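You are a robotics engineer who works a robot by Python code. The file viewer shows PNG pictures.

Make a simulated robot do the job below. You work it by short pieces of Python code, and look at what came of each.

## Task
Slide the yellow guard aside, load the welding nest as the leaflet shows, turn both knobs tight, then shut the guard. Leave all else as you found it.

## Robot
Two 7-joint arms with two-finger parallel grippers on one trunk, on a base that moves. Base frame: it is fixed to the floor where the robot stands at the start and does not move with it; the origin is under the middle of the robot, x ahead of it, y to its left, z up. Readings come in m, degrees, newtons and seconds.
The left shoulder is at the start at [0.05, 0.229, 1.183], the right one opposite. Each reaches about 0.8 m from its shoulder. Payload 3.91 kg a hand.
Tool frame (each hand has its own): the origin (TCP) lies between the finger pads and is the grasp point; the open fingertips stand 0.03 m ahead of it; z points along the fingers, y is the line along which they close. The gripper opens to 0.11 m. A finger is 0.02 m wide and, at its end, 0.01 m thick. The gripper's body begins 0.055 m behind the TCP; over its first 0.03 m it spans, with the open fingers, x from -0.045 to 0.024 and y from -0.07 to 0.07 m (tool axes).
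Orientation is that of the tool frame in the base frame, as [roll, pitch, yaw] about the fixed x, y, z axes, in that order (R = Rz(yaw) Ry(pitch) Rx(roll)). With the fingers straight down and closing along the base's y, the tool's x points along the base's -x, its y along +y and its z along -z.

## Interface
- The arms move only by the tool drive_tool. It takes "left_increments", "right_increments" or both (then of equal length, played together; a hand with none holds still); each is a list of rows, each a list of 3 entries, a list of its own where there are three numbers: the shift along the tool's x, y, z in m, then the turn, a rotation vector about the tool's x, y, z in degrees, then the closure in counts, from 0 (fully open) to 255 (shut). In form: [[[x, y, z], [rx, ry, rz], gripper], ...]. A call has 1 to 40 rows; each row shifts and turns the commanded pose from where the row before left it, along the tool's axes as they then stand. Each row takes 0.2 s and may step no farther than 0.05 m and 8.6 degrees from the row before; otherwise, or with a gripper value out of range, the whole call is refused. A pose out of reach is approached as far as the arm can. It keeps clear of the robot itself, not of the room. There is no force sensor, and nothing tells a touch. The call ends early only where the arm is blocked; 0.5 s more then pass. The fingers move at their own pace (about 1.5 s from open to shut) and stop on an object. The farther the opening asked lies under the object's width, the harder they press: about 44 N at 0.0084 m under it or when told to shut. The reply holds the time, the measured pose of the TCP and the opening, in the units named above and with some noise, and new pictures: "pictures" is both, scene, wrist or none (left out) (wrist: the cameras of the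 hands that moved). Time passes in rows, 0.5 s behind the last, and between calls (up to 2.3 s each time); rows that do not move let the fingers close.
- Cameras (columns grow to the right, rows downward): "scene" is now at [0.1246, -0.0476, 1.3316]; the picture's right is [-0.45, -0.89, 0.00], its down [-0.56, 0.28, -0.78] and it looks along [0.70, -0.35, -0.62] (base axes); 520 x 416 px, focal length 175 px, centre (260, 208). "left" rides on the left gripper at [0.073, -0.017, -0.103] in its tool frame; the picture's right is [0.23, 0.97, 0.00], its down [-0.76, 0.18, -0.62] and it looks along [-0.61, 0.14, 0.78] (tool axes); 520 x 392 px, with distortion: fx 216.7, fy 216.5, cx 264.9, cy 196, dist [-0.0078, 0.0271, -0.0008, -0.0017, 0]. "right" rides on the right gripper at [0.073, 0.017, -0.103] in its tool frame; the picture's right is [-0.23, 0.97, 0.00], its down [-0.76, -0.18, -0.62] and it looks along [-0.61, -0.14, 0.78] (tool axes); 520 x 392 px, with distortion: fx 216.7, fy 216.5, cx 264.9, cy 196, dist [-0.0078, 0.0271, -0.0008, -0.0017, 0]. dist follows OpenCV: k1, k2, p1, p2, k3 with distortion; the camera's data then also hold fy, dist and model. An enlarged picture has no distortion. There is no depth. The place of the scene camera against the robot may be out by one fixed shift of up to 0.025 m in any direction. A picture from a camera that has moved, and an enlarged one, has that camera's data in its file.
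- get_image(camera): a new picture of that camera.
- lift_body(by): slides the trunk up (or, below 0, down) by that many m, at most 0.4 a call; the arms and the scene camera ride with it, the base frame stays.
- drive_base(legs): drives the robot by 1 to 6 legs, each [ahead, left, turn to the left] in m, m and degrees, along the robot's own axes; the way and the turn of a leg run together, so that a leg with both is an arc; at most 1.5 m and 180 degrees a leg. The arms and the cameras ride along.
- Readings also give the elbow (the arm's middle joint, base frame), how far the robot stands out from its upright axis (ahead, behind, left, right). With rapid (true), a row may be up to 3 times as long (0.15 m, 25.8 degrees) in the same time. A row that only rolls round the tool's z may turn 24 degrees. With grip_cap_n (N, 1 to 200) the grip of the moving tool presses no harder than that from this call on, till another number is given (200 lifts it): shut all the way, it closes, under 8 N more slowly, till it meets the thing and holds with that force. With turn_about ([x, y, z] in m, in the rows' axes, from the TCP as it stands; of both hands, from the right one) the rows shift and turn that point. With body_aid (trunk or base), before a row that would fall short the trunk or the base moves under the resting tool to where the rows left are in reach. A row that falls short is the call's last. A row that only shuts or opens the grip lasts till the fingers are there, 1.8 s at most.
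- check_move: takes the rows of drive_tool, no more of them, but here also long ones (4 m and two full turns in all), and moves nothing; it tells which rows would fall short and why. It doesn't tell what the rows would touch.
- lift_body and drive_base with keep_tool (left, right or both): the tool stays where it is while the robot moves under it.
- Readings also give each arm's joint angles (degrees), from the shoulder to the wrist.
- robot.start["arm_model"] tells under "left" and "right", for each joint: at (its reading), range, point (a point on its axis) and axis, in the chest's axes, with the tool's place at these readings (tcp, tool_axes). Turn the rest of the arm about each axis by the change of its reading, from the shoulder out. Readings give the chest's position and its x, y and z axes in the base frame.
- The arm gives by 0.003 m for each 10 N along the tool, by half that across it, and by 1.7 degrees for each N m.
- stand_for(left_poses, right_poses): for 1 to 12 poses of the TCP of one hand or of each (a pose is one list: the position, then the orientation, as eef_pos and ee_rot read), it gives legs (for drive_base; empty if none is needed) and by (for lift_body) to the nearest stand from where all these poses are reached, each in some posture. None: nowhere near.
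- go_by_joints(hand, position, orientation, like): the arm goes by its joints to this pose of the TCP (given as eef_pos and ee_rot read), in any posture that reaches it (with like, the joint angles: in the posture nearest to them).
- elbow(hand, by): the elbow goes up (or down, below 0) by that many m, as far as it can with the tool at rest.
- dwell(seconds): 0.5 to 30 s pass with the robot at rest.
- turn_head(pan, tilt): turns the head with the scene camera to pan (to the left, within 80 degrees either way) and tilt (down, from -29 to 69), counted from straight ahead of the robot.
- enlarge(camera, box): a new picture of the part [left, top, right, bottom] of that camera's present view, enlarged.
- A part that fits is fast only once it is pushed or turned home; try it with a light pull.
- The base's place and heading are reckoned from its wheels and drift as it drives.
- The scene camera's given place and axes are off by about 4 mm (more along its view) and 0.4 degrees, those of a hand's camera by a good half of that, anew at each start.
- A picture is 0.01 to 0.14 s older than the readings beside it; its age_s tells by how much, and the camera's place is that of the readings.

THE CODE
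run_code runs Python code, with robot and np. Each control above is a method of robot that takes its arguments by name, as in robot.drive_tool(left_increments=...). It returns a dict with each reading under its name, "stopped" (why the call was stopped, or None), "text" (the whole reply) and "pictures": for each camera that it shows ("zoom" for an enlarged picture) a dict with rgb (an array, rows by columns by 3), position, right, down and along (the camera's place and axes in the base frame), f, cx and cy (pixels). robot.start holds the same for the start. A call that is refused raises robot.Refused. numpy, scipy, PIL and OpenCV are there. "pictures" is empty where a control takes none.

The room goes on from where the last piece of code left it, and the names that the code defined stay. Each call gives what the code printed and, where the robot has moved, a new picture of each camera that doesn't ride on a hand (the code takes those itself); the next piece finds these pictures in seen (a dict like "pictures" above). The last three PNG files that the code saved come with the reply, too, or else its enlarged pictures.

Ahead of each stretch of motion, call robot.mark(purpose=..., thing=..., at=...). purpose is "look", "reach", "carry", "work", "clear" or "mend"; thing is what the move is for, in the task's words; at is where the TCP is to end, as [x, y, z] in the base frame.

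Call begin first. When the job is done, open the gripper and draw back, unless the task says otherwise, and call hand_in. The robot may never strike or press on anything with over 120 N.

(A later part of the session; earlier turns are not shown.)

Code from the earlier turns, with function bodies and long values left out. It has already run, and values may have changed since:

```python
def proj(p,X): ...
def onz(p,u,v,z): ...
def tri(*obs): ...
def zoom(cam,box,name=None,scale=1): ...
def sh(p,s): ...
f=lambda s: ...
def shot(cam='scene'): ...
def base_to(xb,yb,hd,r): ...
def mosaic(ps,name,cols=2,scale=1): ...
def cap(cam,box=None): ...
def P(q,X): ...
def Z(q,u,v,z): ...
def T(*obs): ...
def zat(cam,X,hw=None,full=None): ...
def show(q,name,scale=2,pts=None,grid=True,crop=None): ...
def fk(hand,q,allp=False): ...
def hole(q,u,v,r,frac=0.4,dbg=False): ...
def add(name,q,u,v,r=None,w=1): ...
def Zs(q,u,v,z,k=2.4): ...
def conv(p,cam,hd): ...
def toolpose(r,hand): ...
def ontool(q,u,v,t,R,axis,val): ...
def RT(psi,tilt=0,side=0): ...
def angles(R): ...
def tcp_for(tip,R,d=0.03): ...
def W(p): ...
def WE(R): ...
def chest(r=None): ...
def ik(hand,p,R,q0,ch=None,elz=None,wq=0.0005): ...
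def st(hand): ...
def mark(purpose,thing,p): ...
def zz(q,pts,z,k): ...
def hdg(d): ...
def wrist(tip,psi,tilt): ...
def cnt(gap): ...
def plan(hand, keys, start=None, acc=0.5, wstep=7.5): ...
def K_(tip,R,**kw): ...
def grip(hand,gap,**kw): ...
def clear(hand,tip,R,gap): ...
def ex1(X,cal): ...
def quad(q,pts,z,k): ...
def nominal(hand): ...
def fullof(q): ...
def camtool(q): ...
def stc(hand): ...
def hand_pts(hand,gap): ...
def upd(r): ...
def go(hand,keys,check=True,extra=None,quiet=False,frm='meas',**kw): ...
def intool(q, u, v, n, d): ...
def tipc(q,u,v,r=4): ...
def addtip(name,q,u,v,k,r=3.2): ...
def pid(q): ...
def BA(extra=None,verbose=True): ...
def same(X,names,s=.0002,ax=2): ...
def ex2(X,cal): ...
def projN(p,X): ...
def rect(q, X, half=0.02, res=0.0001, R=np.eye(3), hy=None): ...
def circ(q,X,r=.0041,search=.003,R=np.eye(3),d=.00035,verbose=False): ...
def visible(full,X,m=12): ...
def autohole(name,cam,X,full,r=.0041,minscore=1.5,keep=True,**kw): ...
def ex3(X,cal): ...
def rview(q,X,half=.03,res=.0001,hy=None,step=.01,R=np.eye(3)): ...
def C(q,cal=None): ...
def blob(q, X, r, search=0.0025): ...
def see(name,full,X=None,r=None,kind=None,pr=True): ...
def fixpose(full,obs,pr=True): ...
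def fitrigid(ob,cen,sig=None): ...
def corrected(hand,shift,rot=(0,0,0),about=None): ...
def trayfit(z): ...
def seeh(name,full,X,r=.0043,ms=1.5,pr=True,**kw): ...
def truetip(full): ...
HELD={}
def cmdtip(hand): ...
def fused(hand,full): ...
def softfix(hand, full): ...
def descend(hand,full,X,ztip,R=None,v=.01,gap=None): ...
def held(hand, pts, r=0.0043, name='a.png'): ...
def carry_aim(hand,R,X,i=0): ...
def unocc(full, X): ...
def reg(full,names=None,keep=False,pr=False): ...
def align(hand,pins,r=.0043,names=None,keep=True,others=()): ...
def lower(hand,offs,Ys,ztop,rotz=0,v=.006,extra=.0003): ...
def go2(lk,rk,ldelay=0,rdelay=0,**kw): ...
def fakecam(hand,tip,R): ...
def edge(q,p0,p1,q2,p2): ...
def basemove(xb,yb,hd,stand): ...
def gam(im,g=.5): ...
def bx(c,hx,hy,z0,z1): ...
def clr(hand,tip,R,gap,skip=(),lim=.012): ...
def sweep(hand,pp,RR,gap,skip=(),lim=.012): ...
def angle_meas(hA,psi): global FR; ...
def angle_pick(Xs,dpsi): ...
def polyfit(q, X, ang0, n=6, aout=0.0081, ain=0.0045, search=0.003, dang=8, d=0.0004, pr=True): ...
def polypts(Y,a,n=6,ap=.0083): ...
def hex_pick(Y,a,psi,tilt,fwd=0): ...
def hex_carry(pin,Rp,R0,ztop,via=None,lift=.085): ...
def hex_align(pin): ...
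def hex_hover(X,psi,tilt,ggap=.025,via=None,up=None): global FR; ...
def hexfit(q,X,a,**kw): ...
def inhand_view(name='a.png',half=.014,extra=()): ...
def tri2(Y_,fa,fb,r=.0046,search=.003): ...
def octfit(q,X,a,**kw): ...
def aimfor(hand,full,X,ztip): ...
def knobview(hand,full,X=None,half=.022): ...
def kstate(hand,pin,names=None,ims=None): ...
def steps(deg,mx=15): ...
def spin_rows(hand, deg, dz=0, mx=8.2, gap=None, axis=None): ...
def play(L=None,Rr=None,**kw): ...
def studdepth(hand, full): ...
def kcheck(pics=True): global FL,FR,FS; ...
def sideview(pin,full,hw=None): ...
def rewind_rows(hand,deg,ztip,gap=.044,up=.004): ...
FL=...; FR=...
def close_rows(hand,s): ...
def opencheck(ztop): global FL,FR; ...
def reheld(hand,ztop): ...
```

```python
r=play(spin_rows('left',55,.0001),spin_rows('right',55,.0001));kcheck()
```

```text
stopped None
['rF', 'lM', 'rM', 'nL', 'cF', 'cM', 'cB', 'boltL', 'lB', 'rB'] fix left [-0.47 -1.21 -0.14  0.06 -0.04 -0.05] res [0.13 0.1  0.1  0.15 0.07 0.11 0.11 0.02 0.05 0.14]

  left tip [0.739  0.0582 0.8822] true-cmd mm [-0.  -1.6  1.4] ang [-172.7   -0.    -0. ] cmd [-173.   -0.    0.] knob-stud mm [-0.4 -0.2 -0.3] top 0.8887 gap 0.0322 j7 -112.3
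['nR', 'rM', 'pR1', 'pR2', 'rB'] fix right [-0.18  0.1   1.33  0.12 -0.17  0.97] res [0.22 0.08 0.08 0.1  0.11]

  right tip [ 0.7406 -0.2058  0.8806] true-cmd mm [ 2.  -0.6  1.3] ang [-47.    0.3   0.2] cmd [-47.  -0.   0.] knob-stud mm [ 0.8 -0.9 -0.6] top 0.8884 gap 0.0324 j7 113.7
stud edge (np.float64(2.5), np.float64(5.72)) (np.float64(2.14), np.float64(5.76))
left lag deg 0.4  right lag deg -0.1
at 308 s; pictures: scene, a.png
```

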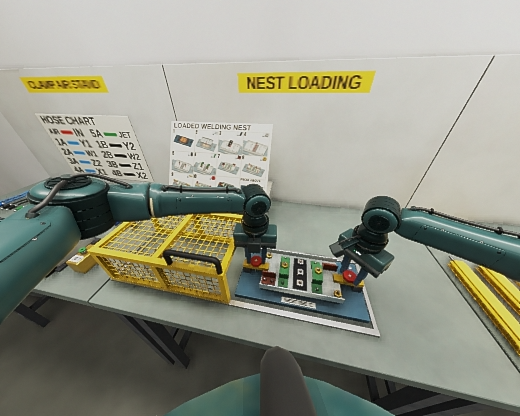

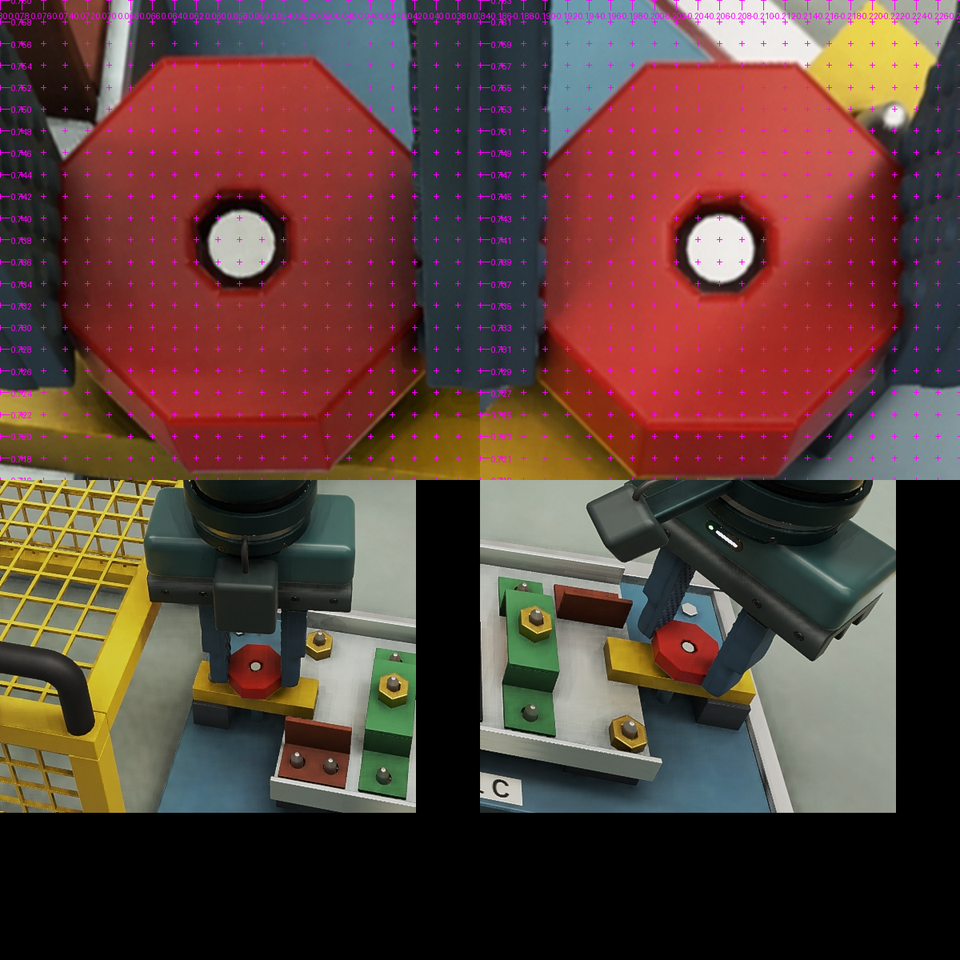

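```python
r=play(spin_rows('left',50,.0002),spin_rows('right',50,.0002));kcheck()
```

```text
stopped None
['lF', 'pL1', 'pL2', 'lM', 'nL', 'cF', 'cM', 'boltL'] fix left [-0.86 -0.25 -0.07 -1.48 -0.56 -0.61] res [0.12 0.43 0.36 0.17 0.14 0.13 0.2  0.08]

  left tip [0.7388 0.0583 0.8821] true-cmd mm [ 0.  -1.2  1.5] ang [137.4  -0.   -0. ] cmd [137.  -0.   0.] knob-stud mm [-0.3  0.2 -0.4] top 0.8885 gap 0.0322 j7 -162.1
['rF', 'nR', 'pR1', 'pR2', 'heelR'] fix right [ 1.15 -0.02  0.5  -0.13 -0.37  0.41] res [0.02 0.15 0.09 0.09 0.08]

  right tip [ 0.7401 -0.2063  0.8807] true-cmd mm [ 1.1 -0.9  1.6] ang [-97.    0.2   0.3] cmd [-97.  -0.   0.] knob-stud mm [-0.1 -1.1 -0.6] top 0.8885 gap 0.0324 j7 163.1
stud edge (np.float64(2.62), np.float64(5.76)) (np.float64(2.22), np.float64(5.76))
left lag deg 0.4  right lag deg 0.0
at 310 s; pictures: scene, a.png
```

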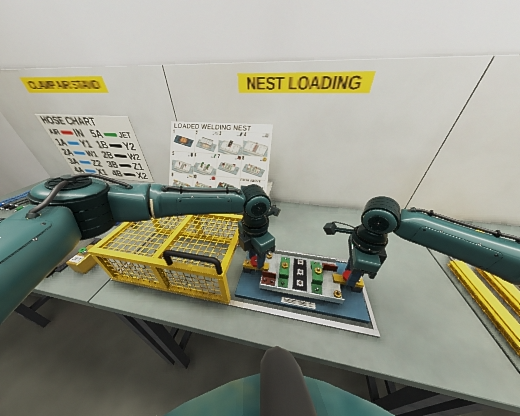

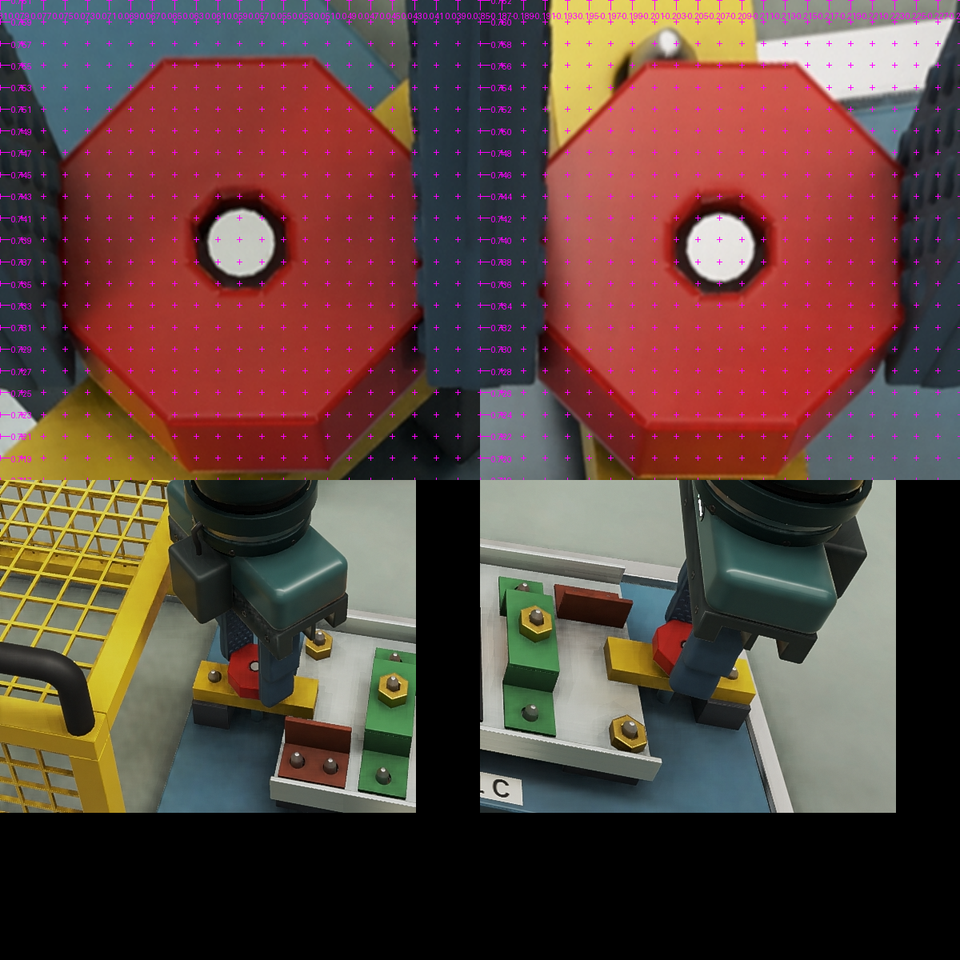

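```python
BIAS={'left':np.array([.0002,-.001,.0014]),'right':np.array([.0009,-.0003,.0017])}
L=rewind_rows('left',315,.8819);Rr=rewind_rows('right',315,.8812,up=.005)
r=play(L,Rr)
if r: oc=opencheck(.8885)
```

```text
stopped None
['lF', 'pL1', 'pL2', 'nL', 'boltL', 'heelL'] fix left [-0.33 -0.62  0.19 -0.36  0.06  0.1 ] res [0.02 0.01 0.07 0.06 0.05 0.08]
['rF', 'rM', 'cF', 'cM', 'pR1', 'pR2', 'rB'] fix right [ 0.43 -0.58 -1.   -0.28 -0.73 -0.11] res [0.15 0.06 0.04 0.13 0.05 0.03 0.09]
left tip-stud [-0.7 -0.  -5.3] [92.2  0.1  0.1] 0.0443 152.8
  poly [-0.09  0.48] corner at 115.4 s 5.1
   knob flats vs hand 0.7 knob in tool [-0.5  -0.62 -5.34]
right tip-stud [-0.   0.3 -6.5] [-141.8    0.1    0.1] 0.0443 -149.8
  poly [-0.7  -0.79] corner at -119.7 s 5.4
   knob flats vs hand -0.4 knob in tool [-1.17  0.42 -6.5 ]
at 314 s; pictures: scene, a.png
```

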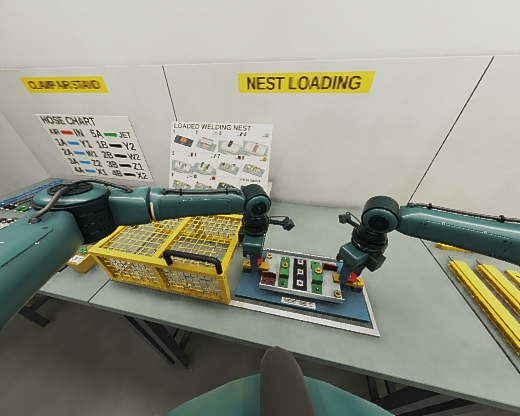

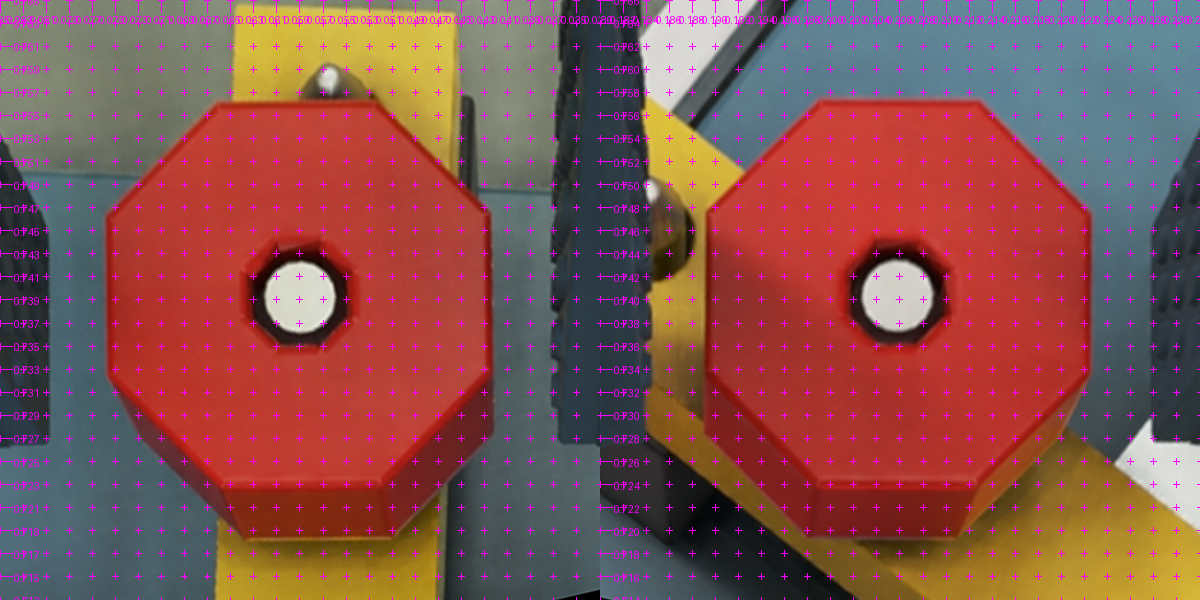

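```python
r=play(close_rows('left',[-.0002,-.0002,.0013]),close_rows('right',[-.0004,.0007,.0005]),grip_cap_n=44)
reheld('left',.8885);reheld('right',.8885)
HELD['right'][0][0]+=.0005
r=play(spin_rows('left',60,.0003),spin_rows('right',60,.0003));kcheck()
```

```text
stopped None
['lF', 'pL1', 'pL2', 'nL', 'boltL', 'heelL'] fix left [-0.13 -0.07 -0.31 -0.28  0.08 -0.05] res [0.02 0.01 0.04 0.06 0.01 0.1 ]
  poly [-0.17  0.5 ] corner at 115.4 s 4.3
left held [[-0.9326 -0.1771 -6.3609]] 0.0326 flats 0.7
['rF', 'nR', 'rM', 'cF', 'cM', 'pR1', 'pR2', 'rB'] fix right [ 0.92  0.46 -1.3   0.56 -0.95 -0.29] res [0.13 0.09 0.09 0.04 0.16 0.07 0.03 0.08]
  poly [-0.8 -0.9] corner at -119.8 s 4.4
right held [[-1.2336 -0.4885 -7.1766]] 0.0324 flats -0.4
stopped None
['pL1', 'pL2', 'lM', 'nL', 'cB', 'lB'] fix left [ 0.26 -0.41 -0.11 -0.62 -0.14 -0.53] res [0.08 0.02 0.09 0.15 0.15 0.06]

  left tip [0.7383 0.0586 0.8821] true-cmd mm [ 0.2 -1.7  3.2] ang [32.4  0.1 -0. ] cmd [32. -0.  0.] knob-stud mm [ 0.3  0.4 -0.5] top 0.8885 gap 0.0326 j7 93.1
['rM', 'nL', 'cM', 'cB', 'pR1', 'pR2', 'lB', 'rB', 'heelR'] fix right [ 0.32 -0.82 -0.41  0.16 -0.08 -0.57] res [0.21 0.14 0.17 0.17 0.19 0.17 0.1  0.14 0.29]

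  right tip [ 0.7396 -0.206   0.8807] true-cmd mm [1.1 0.9 2. ] ang [158.3   0.1   0. ] cmd [158.  -0.   0.] knob-stud mm [-0.6  0.3 -1.2] top 0.8878 gap 0.0324 j7 -90.5
stud edge (np.float64(2.77), np.float64(5.76)) (np.float64(2.82), np.float64(5.76))
left lag deg 0.4  right lag deg 0.3
at 318 s; pictures: scene, a.png
```

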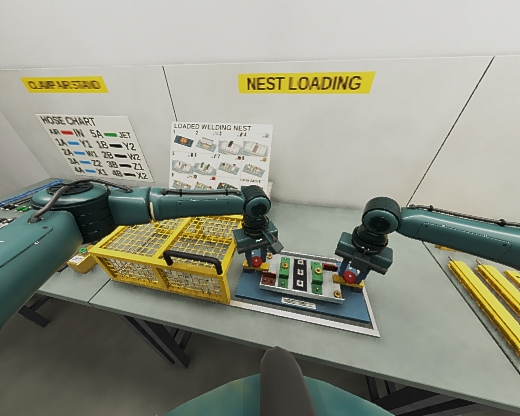

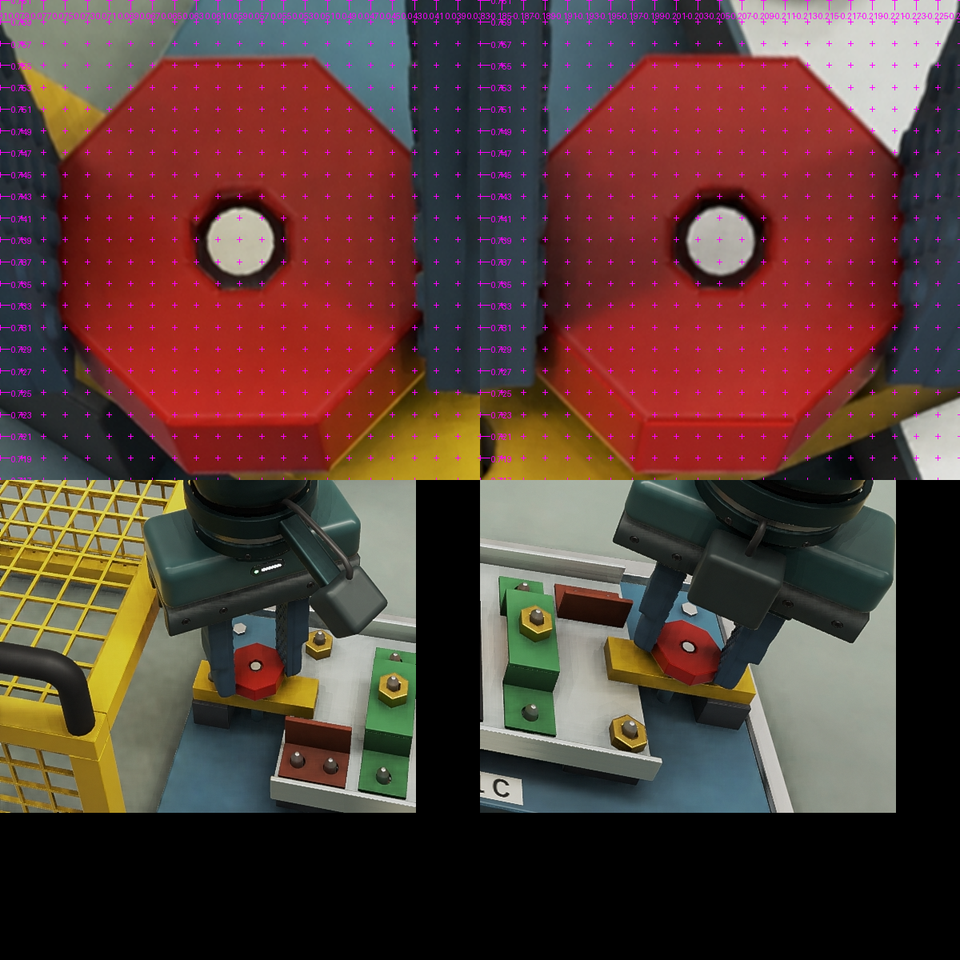

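```python
r=play(spin_rows('left',50,0),spin_rows('right',50,.0001));kcheck()
```

```text
stopped None
['lF', 'pL1', 'pL2', 'lM', 'cF', 'cM', 'pR2'] fix left [ 0.87 -0.35  0.17  1.09  0.54 -0.93] res [0.03 0.12 0.01 0.09 0.1  0.28 0.4 ]

  left tip [0.7385 0.0589 0.8817] true-cmd mm [ 0.3 -2.2  2.8] ang [-17.8   0.   -0.1] cmd [-18.  -0.   0.] knob-stud mm [ 0.5 -0.  -0.9] top 0.8881 gap 0.0326 j7 43.0
['heelR'] fix right [ 0.42 -0.33 -0.13 -0.18 -0.2  -0.06] res [0.03]

  right tip [ 0.7393 -0.2057  0.8808] true-cmd mm [1.5 1.3 2.2] ang [108.2   0.1  -0.2] cmd [108.  -0.   0.] knob-stud mm [-0.2  0.7 -1. ] top 0.888 gap 0.0324 j7 -40.4
stud edge (np.float64(2.86), np.float64(5.72)) (np.float64(2.94), np.float64(5.84))
left lag deg 0.3  right lag deg 0.3
at 320 s; pictures: scene, a.png
```

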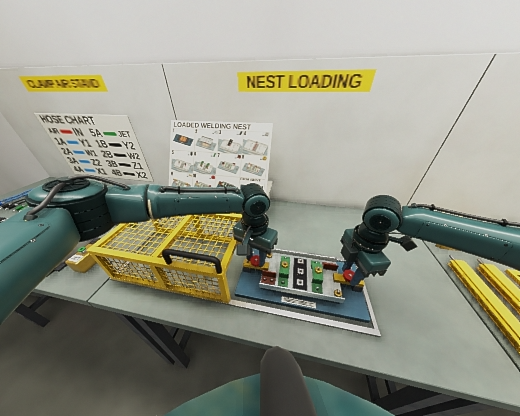

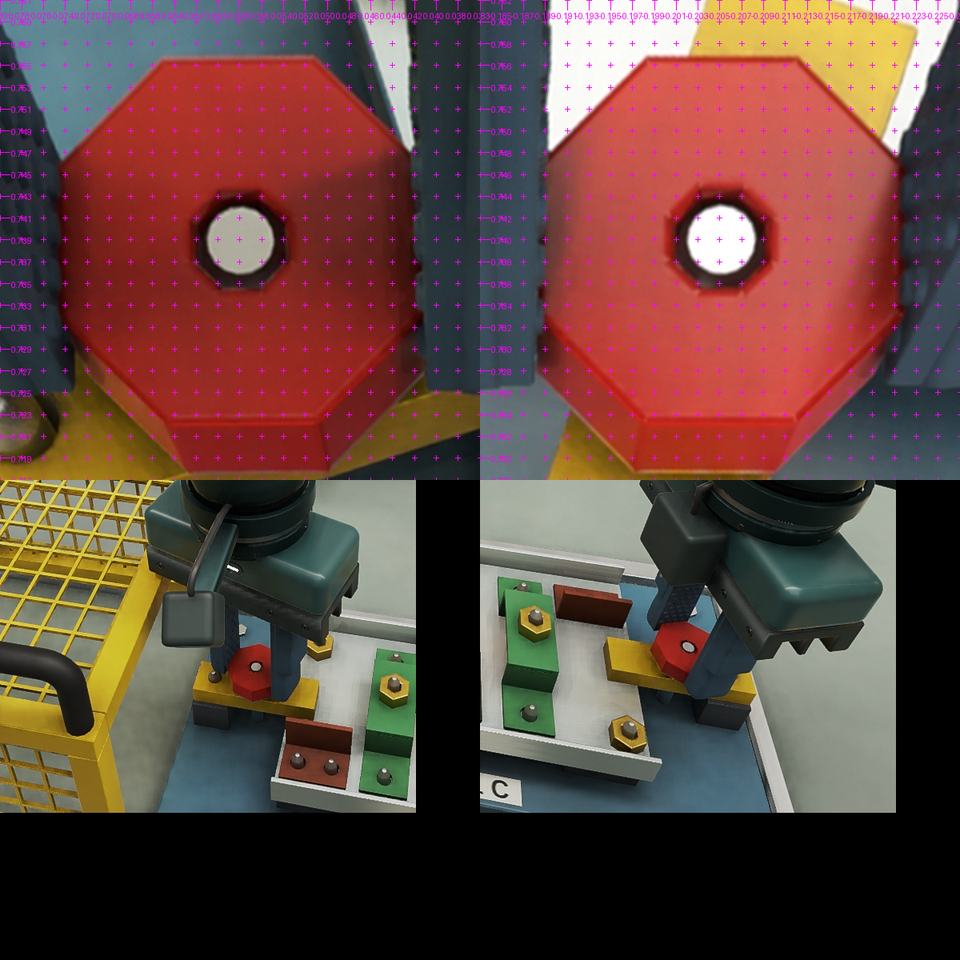

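```python
r=play(spin_rows('left',30,0),spin_rows('right',30,0));kcheck()
```

```text
stopped None
['lF', 'pL1', 'pL2', 'nL', 'boltL', 'heelL'] fix left [ 0.26 -1.38 -0.13 -0.26 -0.02 -0.62] res [0.06 0.04 0.04 0.09 0.09 0.17]

  left tip [0.7389 0.0591 0.8817] true-cmd mm [ 0.3 -2.4  2.8] ang [-47.6   0.1  -0.1] cmd [-48.  -0.   0.] knob-stud mm [ 0.5 -0.2 -0.9] top 0.8881 gap 0.0326 j7 13.0
['nR', 'heelR'] fix right [ 0.57 -0.44 -0.77 -0.68 -0.43  0.44] res [0.19 0.16]

  right tip [ 0.7394 -0.2056  0.8804] true-cmd mm [1.9 1.1 1.8] ang [78.5  0.1 -0.1] cmd [78. -0.  0.] knob-stud mm [ 0.2  0.6 -1.4] top 0.8876 gap 0.0324 j7 -11.0
stud edge (np.float64(2.94), np.float64(5.76)) (np.float64(3.02), np.float64(5.84))
left lag deg 0.5  right lag deg 0.5
at 322 s; pictures: scene, a.png
```

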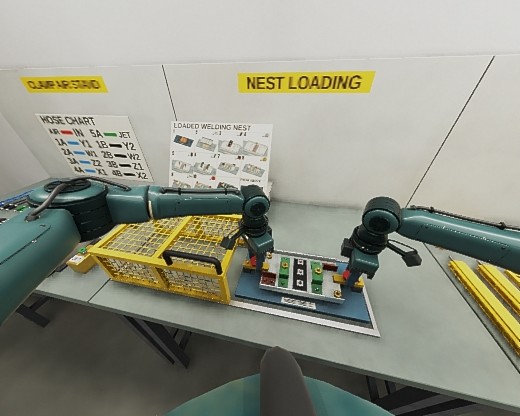

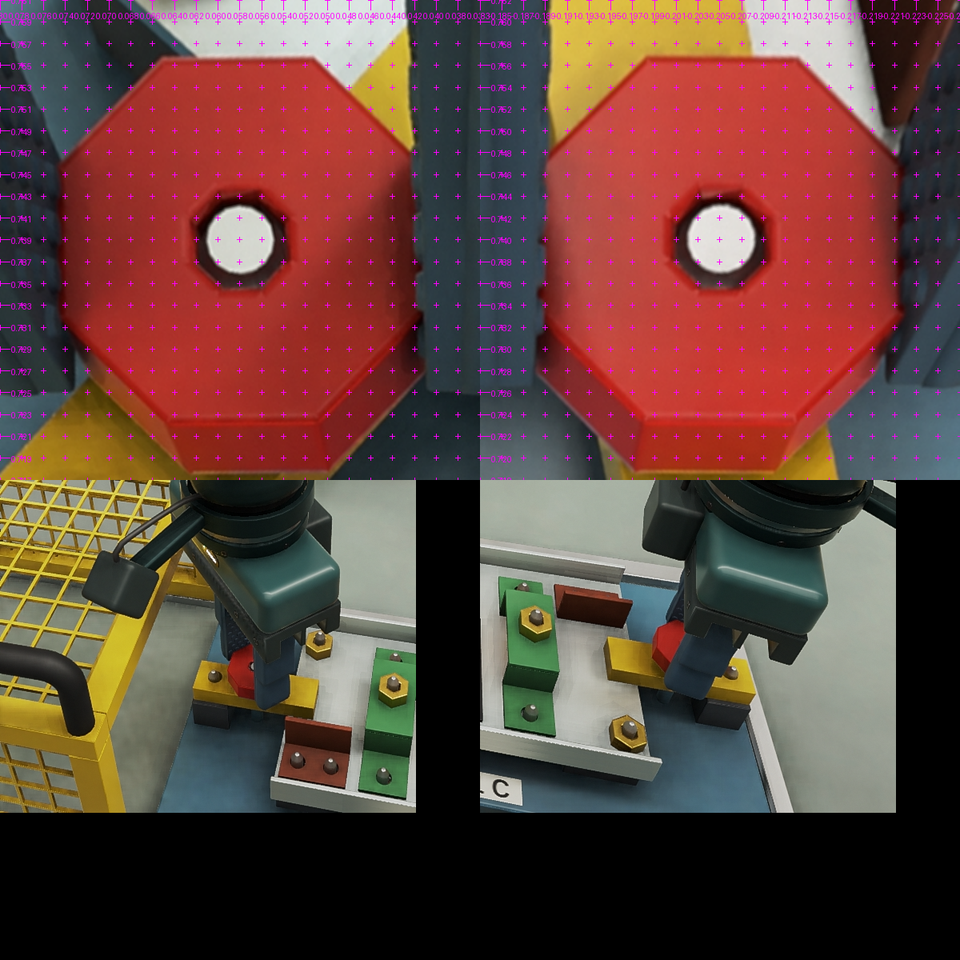

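```python
r=play(spin_rows('left',25,0,mx=6),spin_rows('right',25,0,mx=6));kcheck()
```

```text
stopped None
['pL1', 'pL2', 'heelL'] fix left [-0.69 -0.82  0.92 -0.6   0.3  -0.54] res [0.06 0.07 0.07]

  left tip [0.7392 0.0588 0.8813] true-cmd mm [ 0.3 -2.8  2.4] ang [-72.6   0.1  -0.1] cmd [-73.  -0.   0.] knob-stud mm [ 0.4 -0.7 -1.3] top 0.8876 gap 0.0326 j7 -12.0
['rF', 'nR', 'pR1', 'heelR'] fix right [ 0.85 -0.8   0.06 -0.53 -0.4   0.28] res [0.1  0.06 0.03 0.11]

  right tip [ 0.7394 -0.2054  0.8802] true-cmd mm [2.2 1.  1.6] ang [53.4  0.1 -0.1] cmd [53. -0.  0.] knob-stud mm [ 0.5  0.4 -1.6] top 0.8874 gap 0.0324 j7 13.9
stud edge (np.float64(2.98), np.float64(5.8)) (np.float64(3.06), np.float64(5.8))
left lag deg 0.5  right lag deg 0.5
at 323 s; pictures: scene, a.png
```

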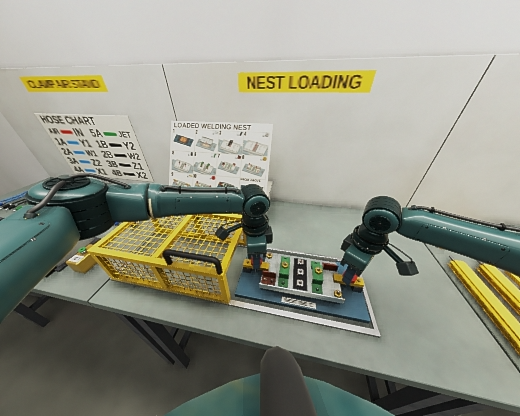

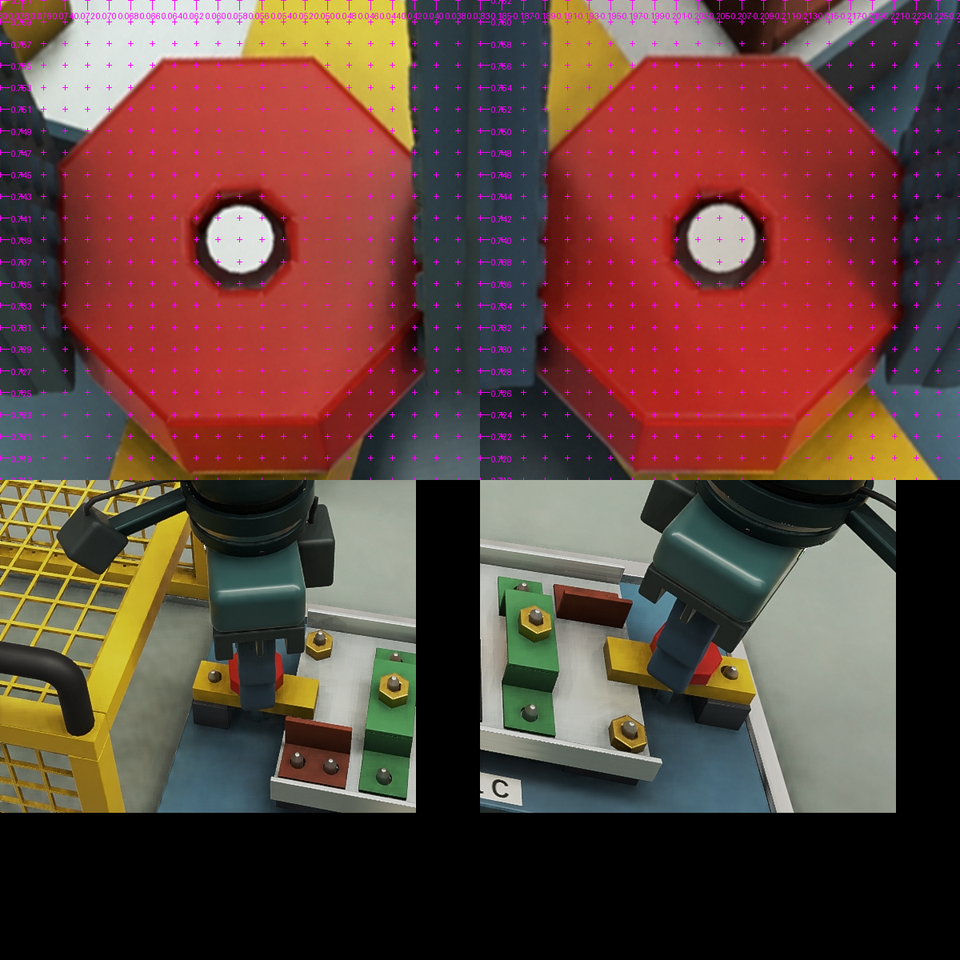

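```python
def flats(hand,full):
    tt,Rt=truetip(full);X=tt+Rt@HELD[hand][0];Yk,a_=octfit(zat(hand,X,60,full=full),X,angles(Rt)[0]+22.5,dang=14,search=.0015,pr=False);return round(a_-22.5-angles(Rt)[0],1)
print('flats before',flats('left',FL),flats('right',FR))
r=play(spin_rows('left',30,0,mx=6),spin_rows('right',30,0,mx=6));kcheck();print('flats',flats('left',FL),flats('right',FR))
```

```text
flats before 0.9 0.6
stopped None
[] 
  left tip [0.7402 0.0598 0.8809] true-cmd mm [ 0.8 -1.7  2. ] ang [-102.5    0.    -0.1] cmd [-103.   -0.    0.] knob-stud mm [ 1.   0.4 -1.7] top 0.8873 gap 0.0326 j7 -42.0
['rF', 'nR', 'cF', 'cM', 'boltL', 'heelR'] fix right [ 0.33 -0.04 -1.07 -1.35  0.38  1.33] res [0.13 0.2  0.1  0.18 0.13 0.16]

  right tip [ 0.7395 -0.2054  0.8804] true-cmd mm [2.3 0.6 1.8] ang [23.6  0.1 -0.1] cmd [23. -0.  0.] knob-stud mm [ 0.6  0.  -1.4] top 0.8876 gap 0.0324 j7 43.7
stud edge (np.float64(3.06), np.float64(5.8)) (np.float64(3.1), np.float64(5.76))
left lag deg 0.7  right lag deg 0.6  flats 0.3 -0.6
at 325 s; pictures: scene, a.png
```

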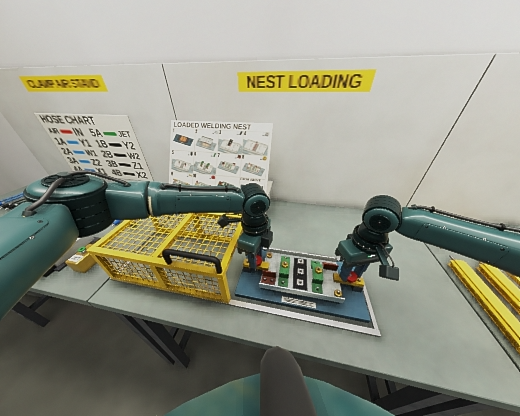

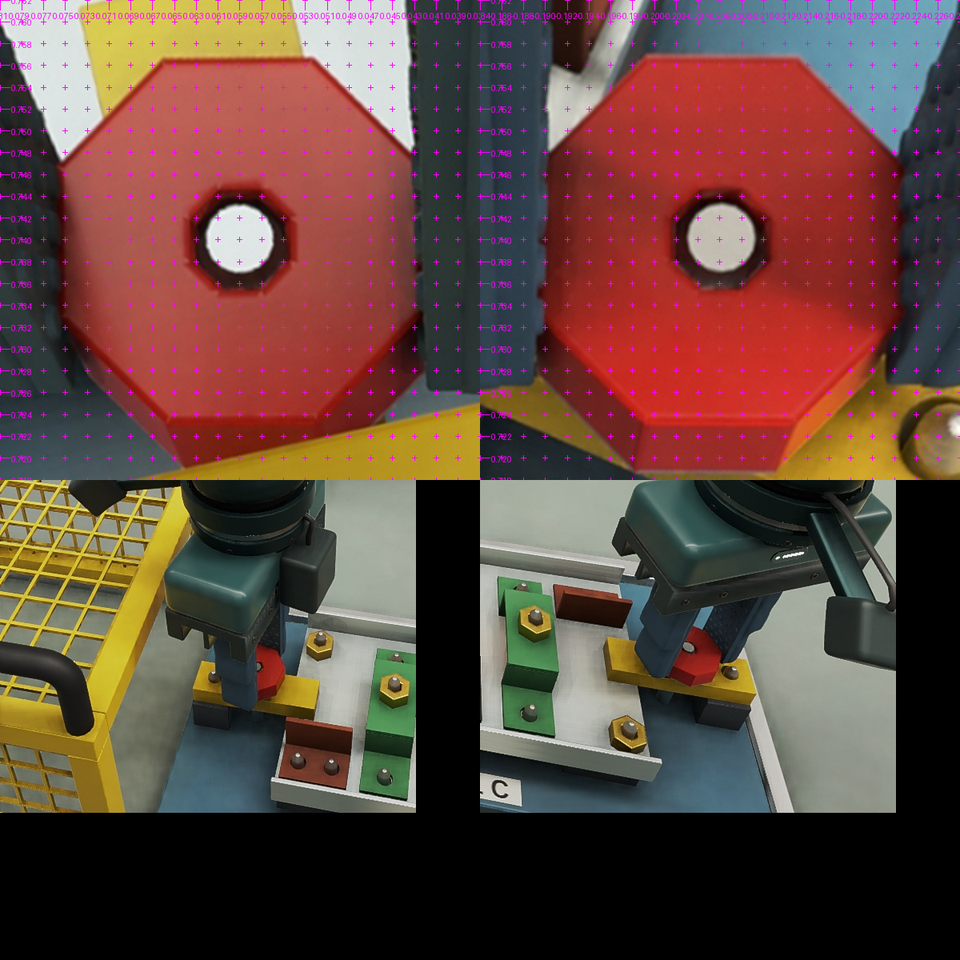

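```python
r=play(spin_rows('left',30,0,mx=6),spin_rows('right',30,0,mx=6));kcheck();print('flats',flats('left',FL),flats('right',FR))
```

```text
stopped None
['pL1', 'nL', 'lB', 'heelL'] fix left [-0.08 -0.83 -0.17  0.14 -0.04 -0.12] res [0.14 0.13 0.14 0.15]

  left tip [0.7394 0.0585 0.8812] true-cmd mm [-0.4 -2.7  2.3] ang [-132.8    0.1   -0. ] cmd [-133.   -0.    0.] knob-stud mm [-0.3 -0.6 -1.4] top 0.8876 gap 0.0326 j7 -72.4
['rF', 'nR', 'rM', 'cM', 'cB', 'rB'] fix right [-0.07 -1.06 -0.25 -0.03 -0.11  0.55] res [0.08 0.12 0.22 0.13 0.12 0.05]

  right tip [ 0.7397 -0.2054  0.8804] true-cmd mm [2.3 0.2 1.8] ang [-6.7  0.3  0.1] cmd [-7. -0.  0.] knob-stud mm [ 0.6 -0.4 -1.5] top 0.8875 gap 0.0324 j7 73.9
stud edge (np.float64(3.14), np.float64(5.8)) (np.float64(3.22), np.float64(5.84))
left lag deg 0.2  right lag deg 0.3  flats 0.9 -0.3
at 327 s; pictures: scene, a.png
```

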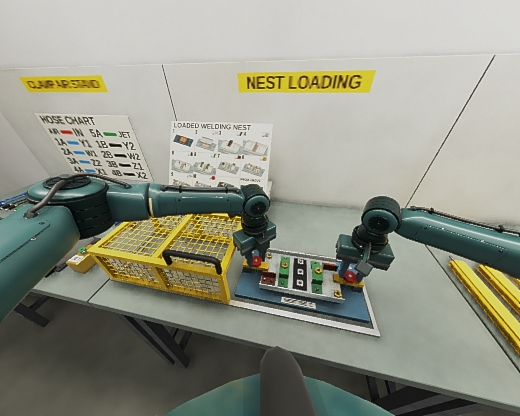

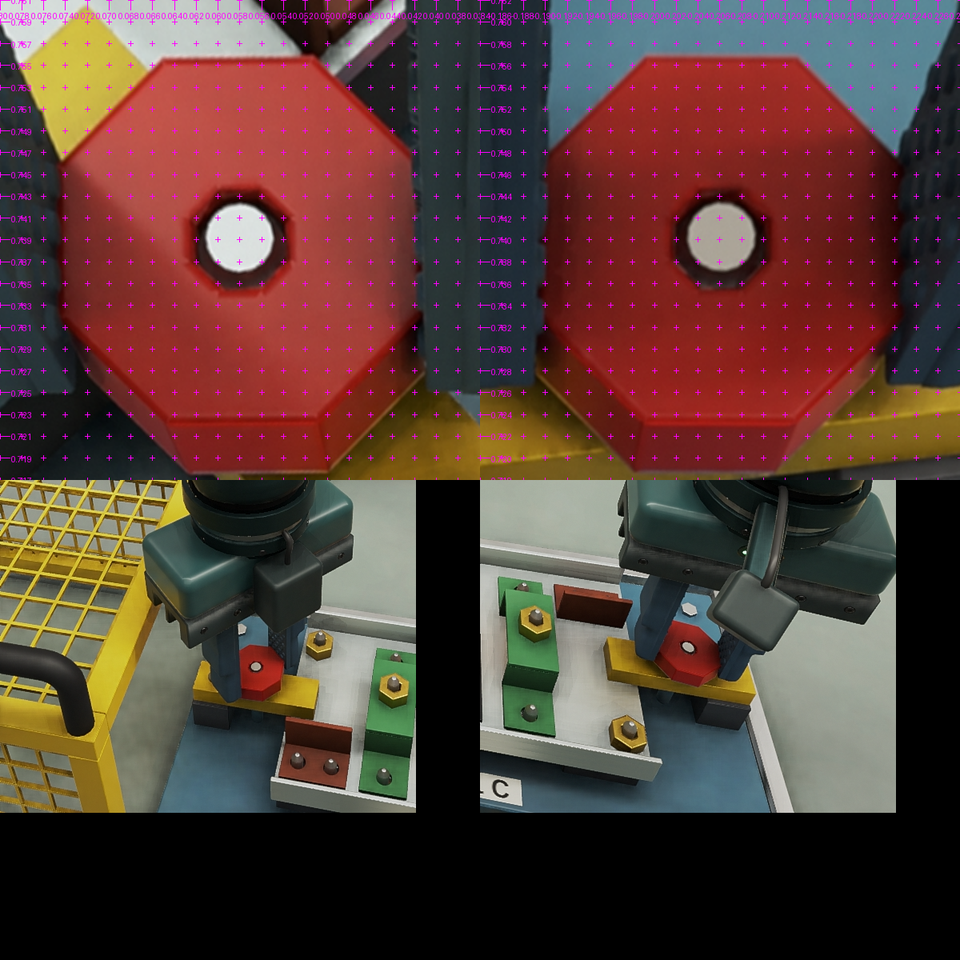

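```python
r=play(spin_rows('left',45,0,mx=7),spin_rows('right',45,0,mx=7));kcheck();print('flats',flats('left',FL),flats('right',FR))
```

```text
stopped None
['lF', 'rF', 'nR', 'lM', 'rM', 'nL', 'cF', 'cM', 'cB', 'boltL', 'lB'] fix left [-0.57 -0.83  0.25 -0.18 -0.27  0.62] res [0.04 0.14 0.1  0.11 0.13 0.12 0.06 0.07 0.1  0.01 0.06]

  left tip [0.7393 0.0582 0.8812] true-cmd mm [-0.6 -2.3  2.3] ang [-177.4    0.1   -0. ] cmd [-178.   -0.    0.] knob-stud mm [-0.5 -0.1 -1.4] top 0.8876 gap 0.0326 j7 -117.2
['nR', 'rM', 'pR1', 'pR2', 'rB', 'heelR'] fix right [ 0.91 -0.62 -0.3  -0.08 -0.25  0.28] res [0.13 0.04 0.09 0.06 0.07 0.03]

  right tip [ 0.7401 -0.2055  0.88  ] true-cmd mm [ 2.1 -0.2  1.4] ang [-51.5   0.3   0.2] cmd [-52.  -0.   0.] knob-stud mm [ 0.4 -0.8 -1.9] top 0.8871 gap 0.0324 j7 118.0
stud edge (np.float64(3.22), np.float64(5.76)) (np.float64(3.34), np.float64(5.84))
left lag deg 0.6  right lag deg 0.6  flats 0.2 0.2
at 329 s; pictures: scene, a.png
```

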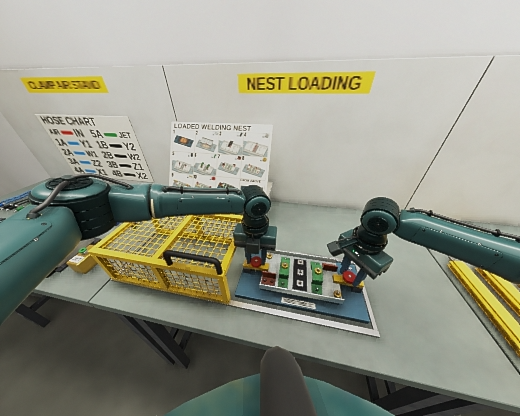

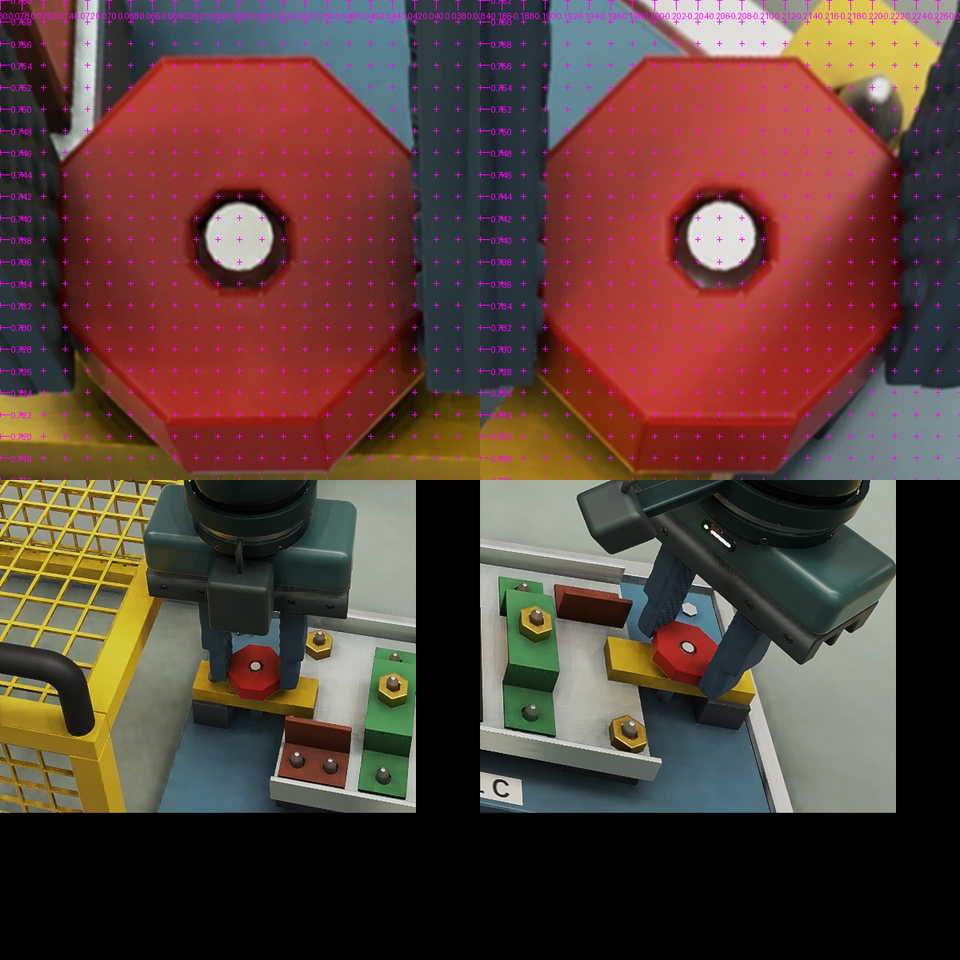

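```python
r=play(spin_rows('left',45,0,mx=7),spin_rows('right',45,0,mx=7));kcheck();print('flats',flats('left',FL),flats('right',FR))
```

```text
stopped None
['lF', 'pL1', 'pL2', 'lM', 'nL', 'cF', 'cM', 'boltL', 'lB'] fix left [-0.68  0.08  1.16 -0.9  -0.16  2.86] res [0.13 0.44 0.38 0.18 0.23 0.22 0.24 0.27 0.16]

  left tip [0.7392 0.058  0.8809] true-cmd mm [-0.4 -1.9  2. ] ang [137.5   0.1   0. ] cmd [137.  -0.   0.] knob-stud mm [-0.3  0.2 -1.7] top 0.8873 gap 0.0326 j7 -162.1
['rF', 'nR', 'pR1', 'pR2', 'heelR'] fix right [ 0.23 -0.15  0.58 -0.12  0.29  3.07] res [0.16 0.21 0.21 0.21 0.1 ]

  right tip [ 0.7401 -0.2058  0.8798] true-cmd mm [ 1.4 -0.3  1.2] ang [-96.4   0.2   0.1] cmd [-97.  -0.   0.] knob-stud mm [-0.3 -0.8 -2. ] top 0.887 gap 0.0324 j7 162.5
stud edge (np.float64(3.3), np.float64(5.76)) (np.float64(3.42), np.float64(5.88))
left lag deg 0.6  right lag deg 0.5  flats 0.1 -0.4
at 331 s; pictures: scene, a.png
```

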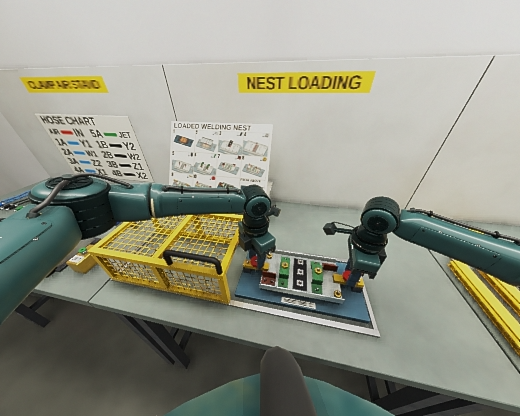

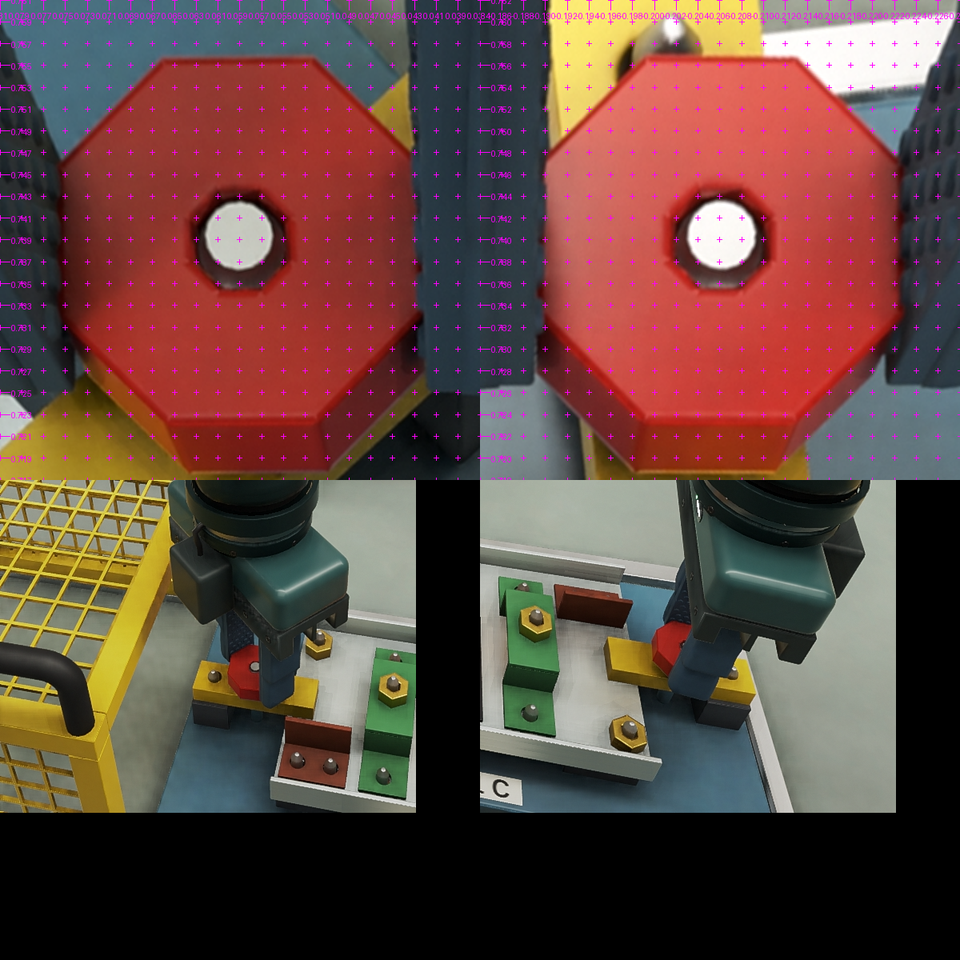

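```python
BIAS={'left':np.array([-.0003,-.0012,.0024]),'right':np.array([.0010,-.0001,.0022])}
L=rewind_rows('left',315,.8811,up=.005);Rr=rewind_rows('right',315,.8806,up=.006)
r=play(L,Rr)
if r: oc=opencheck(.8871)
```

```text
stopped None
['lF', 'pL1', 'pL2', 'nL', 'boltL', 'heelL'] fix left [-0.73 -1.24 -1.01 -1.02  0.42 -0.53] res [0.05 0.01 0.06 0.04 0.03 0.12]
['rF', 'rM', 'cF', 'cM', 'pR1', 'pR2', 'rB'] fix right [ 0.31 -0.7  -0.15  0.05 -0.17 -0.24] res [0.1  0.11 0.06 0.16 0.03 0.01 0.12]
left tip-stud [-0.5  0.3 -5.8] [92.5 -0.2  0.1] 0.0442 152.8
  poly [-0.19  0.71] corner at 115.6 s 5.2
   knob flats vs hand 0.6 knob in tool [-0.34 -0.26 -5.76]
right tip-stud [-1.6 -0.9 -4.6] [-141.5   -0.1    0.1] 0.0443 -150.2
  poly [-0.9  -0.88] corner at -119.2 s 5.4
   knob flats vs hand -0.2 knob in tool [ 0.55  0.47 -4.62]
at 335 s; pictures: scene, a.png
```

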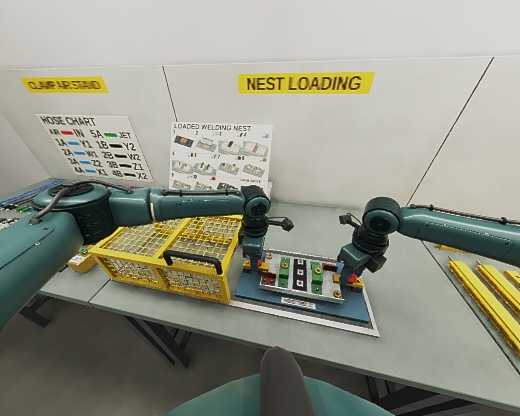

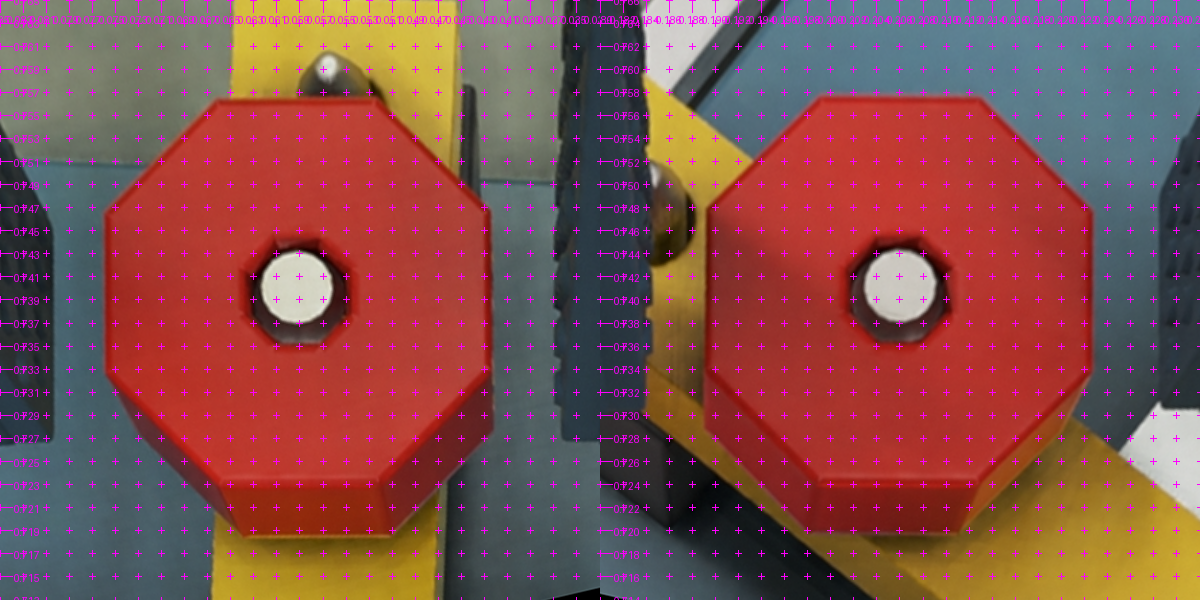

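```python
r=play(close_rows('left',[0,.0001,0]),close_rows('right',[.0009,.0008,.0012]),grip_cap_n=44)
reheld('left',.8883);reheld('right',.8883)
r=play(spin_rows('left',80,.0002),spin_rows('right',80,.0003));kcheck();print('flats',flats('left',FL),flats('right',FR))
```

```text
stopped None
['lF', 'pL1', 'pL2', 'nL', 'boltL', 'heelL'] fix left [-0.34  0.35 -0.68 -0.38  0.36 -0.45] res [0.05 0.02 0.05 0.08 0.07 0.12]
  poly [-0.06 -0.11] corner at 115.4 s 3.8
left held [[ 0.3174 -0.2669 -6.9434]] 0.0323 flats 0.5
['rF', 'nR', 'rM', 'cF', 'cM', 'pR1', 'pR2', 'rB'] fix right [ 0.49 -0.15 -0.15  0.44 -0.33 -0.2 ] res [0.09 0.06 0.1  0.07 0.18 0.06 0.01 0.11]
  poly [-0.21 -0.63] corner at -119.6 s 4.2
right held [[-0.2542 -0.307  -7.2306]] 0.0322 flats -0.5
stopped None
['lF', 'pL1', 'pL2', 'lM', 'cM', 'cB', 'boltL', 'lB'] fix left [-0.49  0.12 -0.14 -1.58  0.55  0.08] res [0.05 0.06 0.02 0.14 0.13 0.17 0.18 0.11]

  left tip [0.739  0.0589 0.8812] true-cmd mm [-0.6 -0.8  2.7] ang [12.5 -0.1  0.1] cmd [12. -0.  0.] knob-stud mm [-0.1  0.1 -0.8] top 0.8882 gap 0.0323 j7 73.0
['pR1', 'pR2', 'rB', 'heelR'] fix right [-0.5  -0.4   0.1  -0.36  0.34 -0.82] res [0.13 0.06 0.09 0.2 ]

  right tip [ 0.7393 -0.2057  0.8803] true-cmd mm [-0.3  0.2  3.4] ang [138.6  -0.1   0.2] cmd [138.  -0.   0.] knob-stud mm [-0.5  0.3 -1.5] top 0.8875 gap 0.0322 j7 -70.8
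stud edge (np.float64(3.5), np.float64(5.76)) (np.float64(3.06), np.float64(5.8))
left lag deg 0.6  right lag deg 0.5  flats -0.3 0.2
at 339 s; pictures: scene, a.png
```

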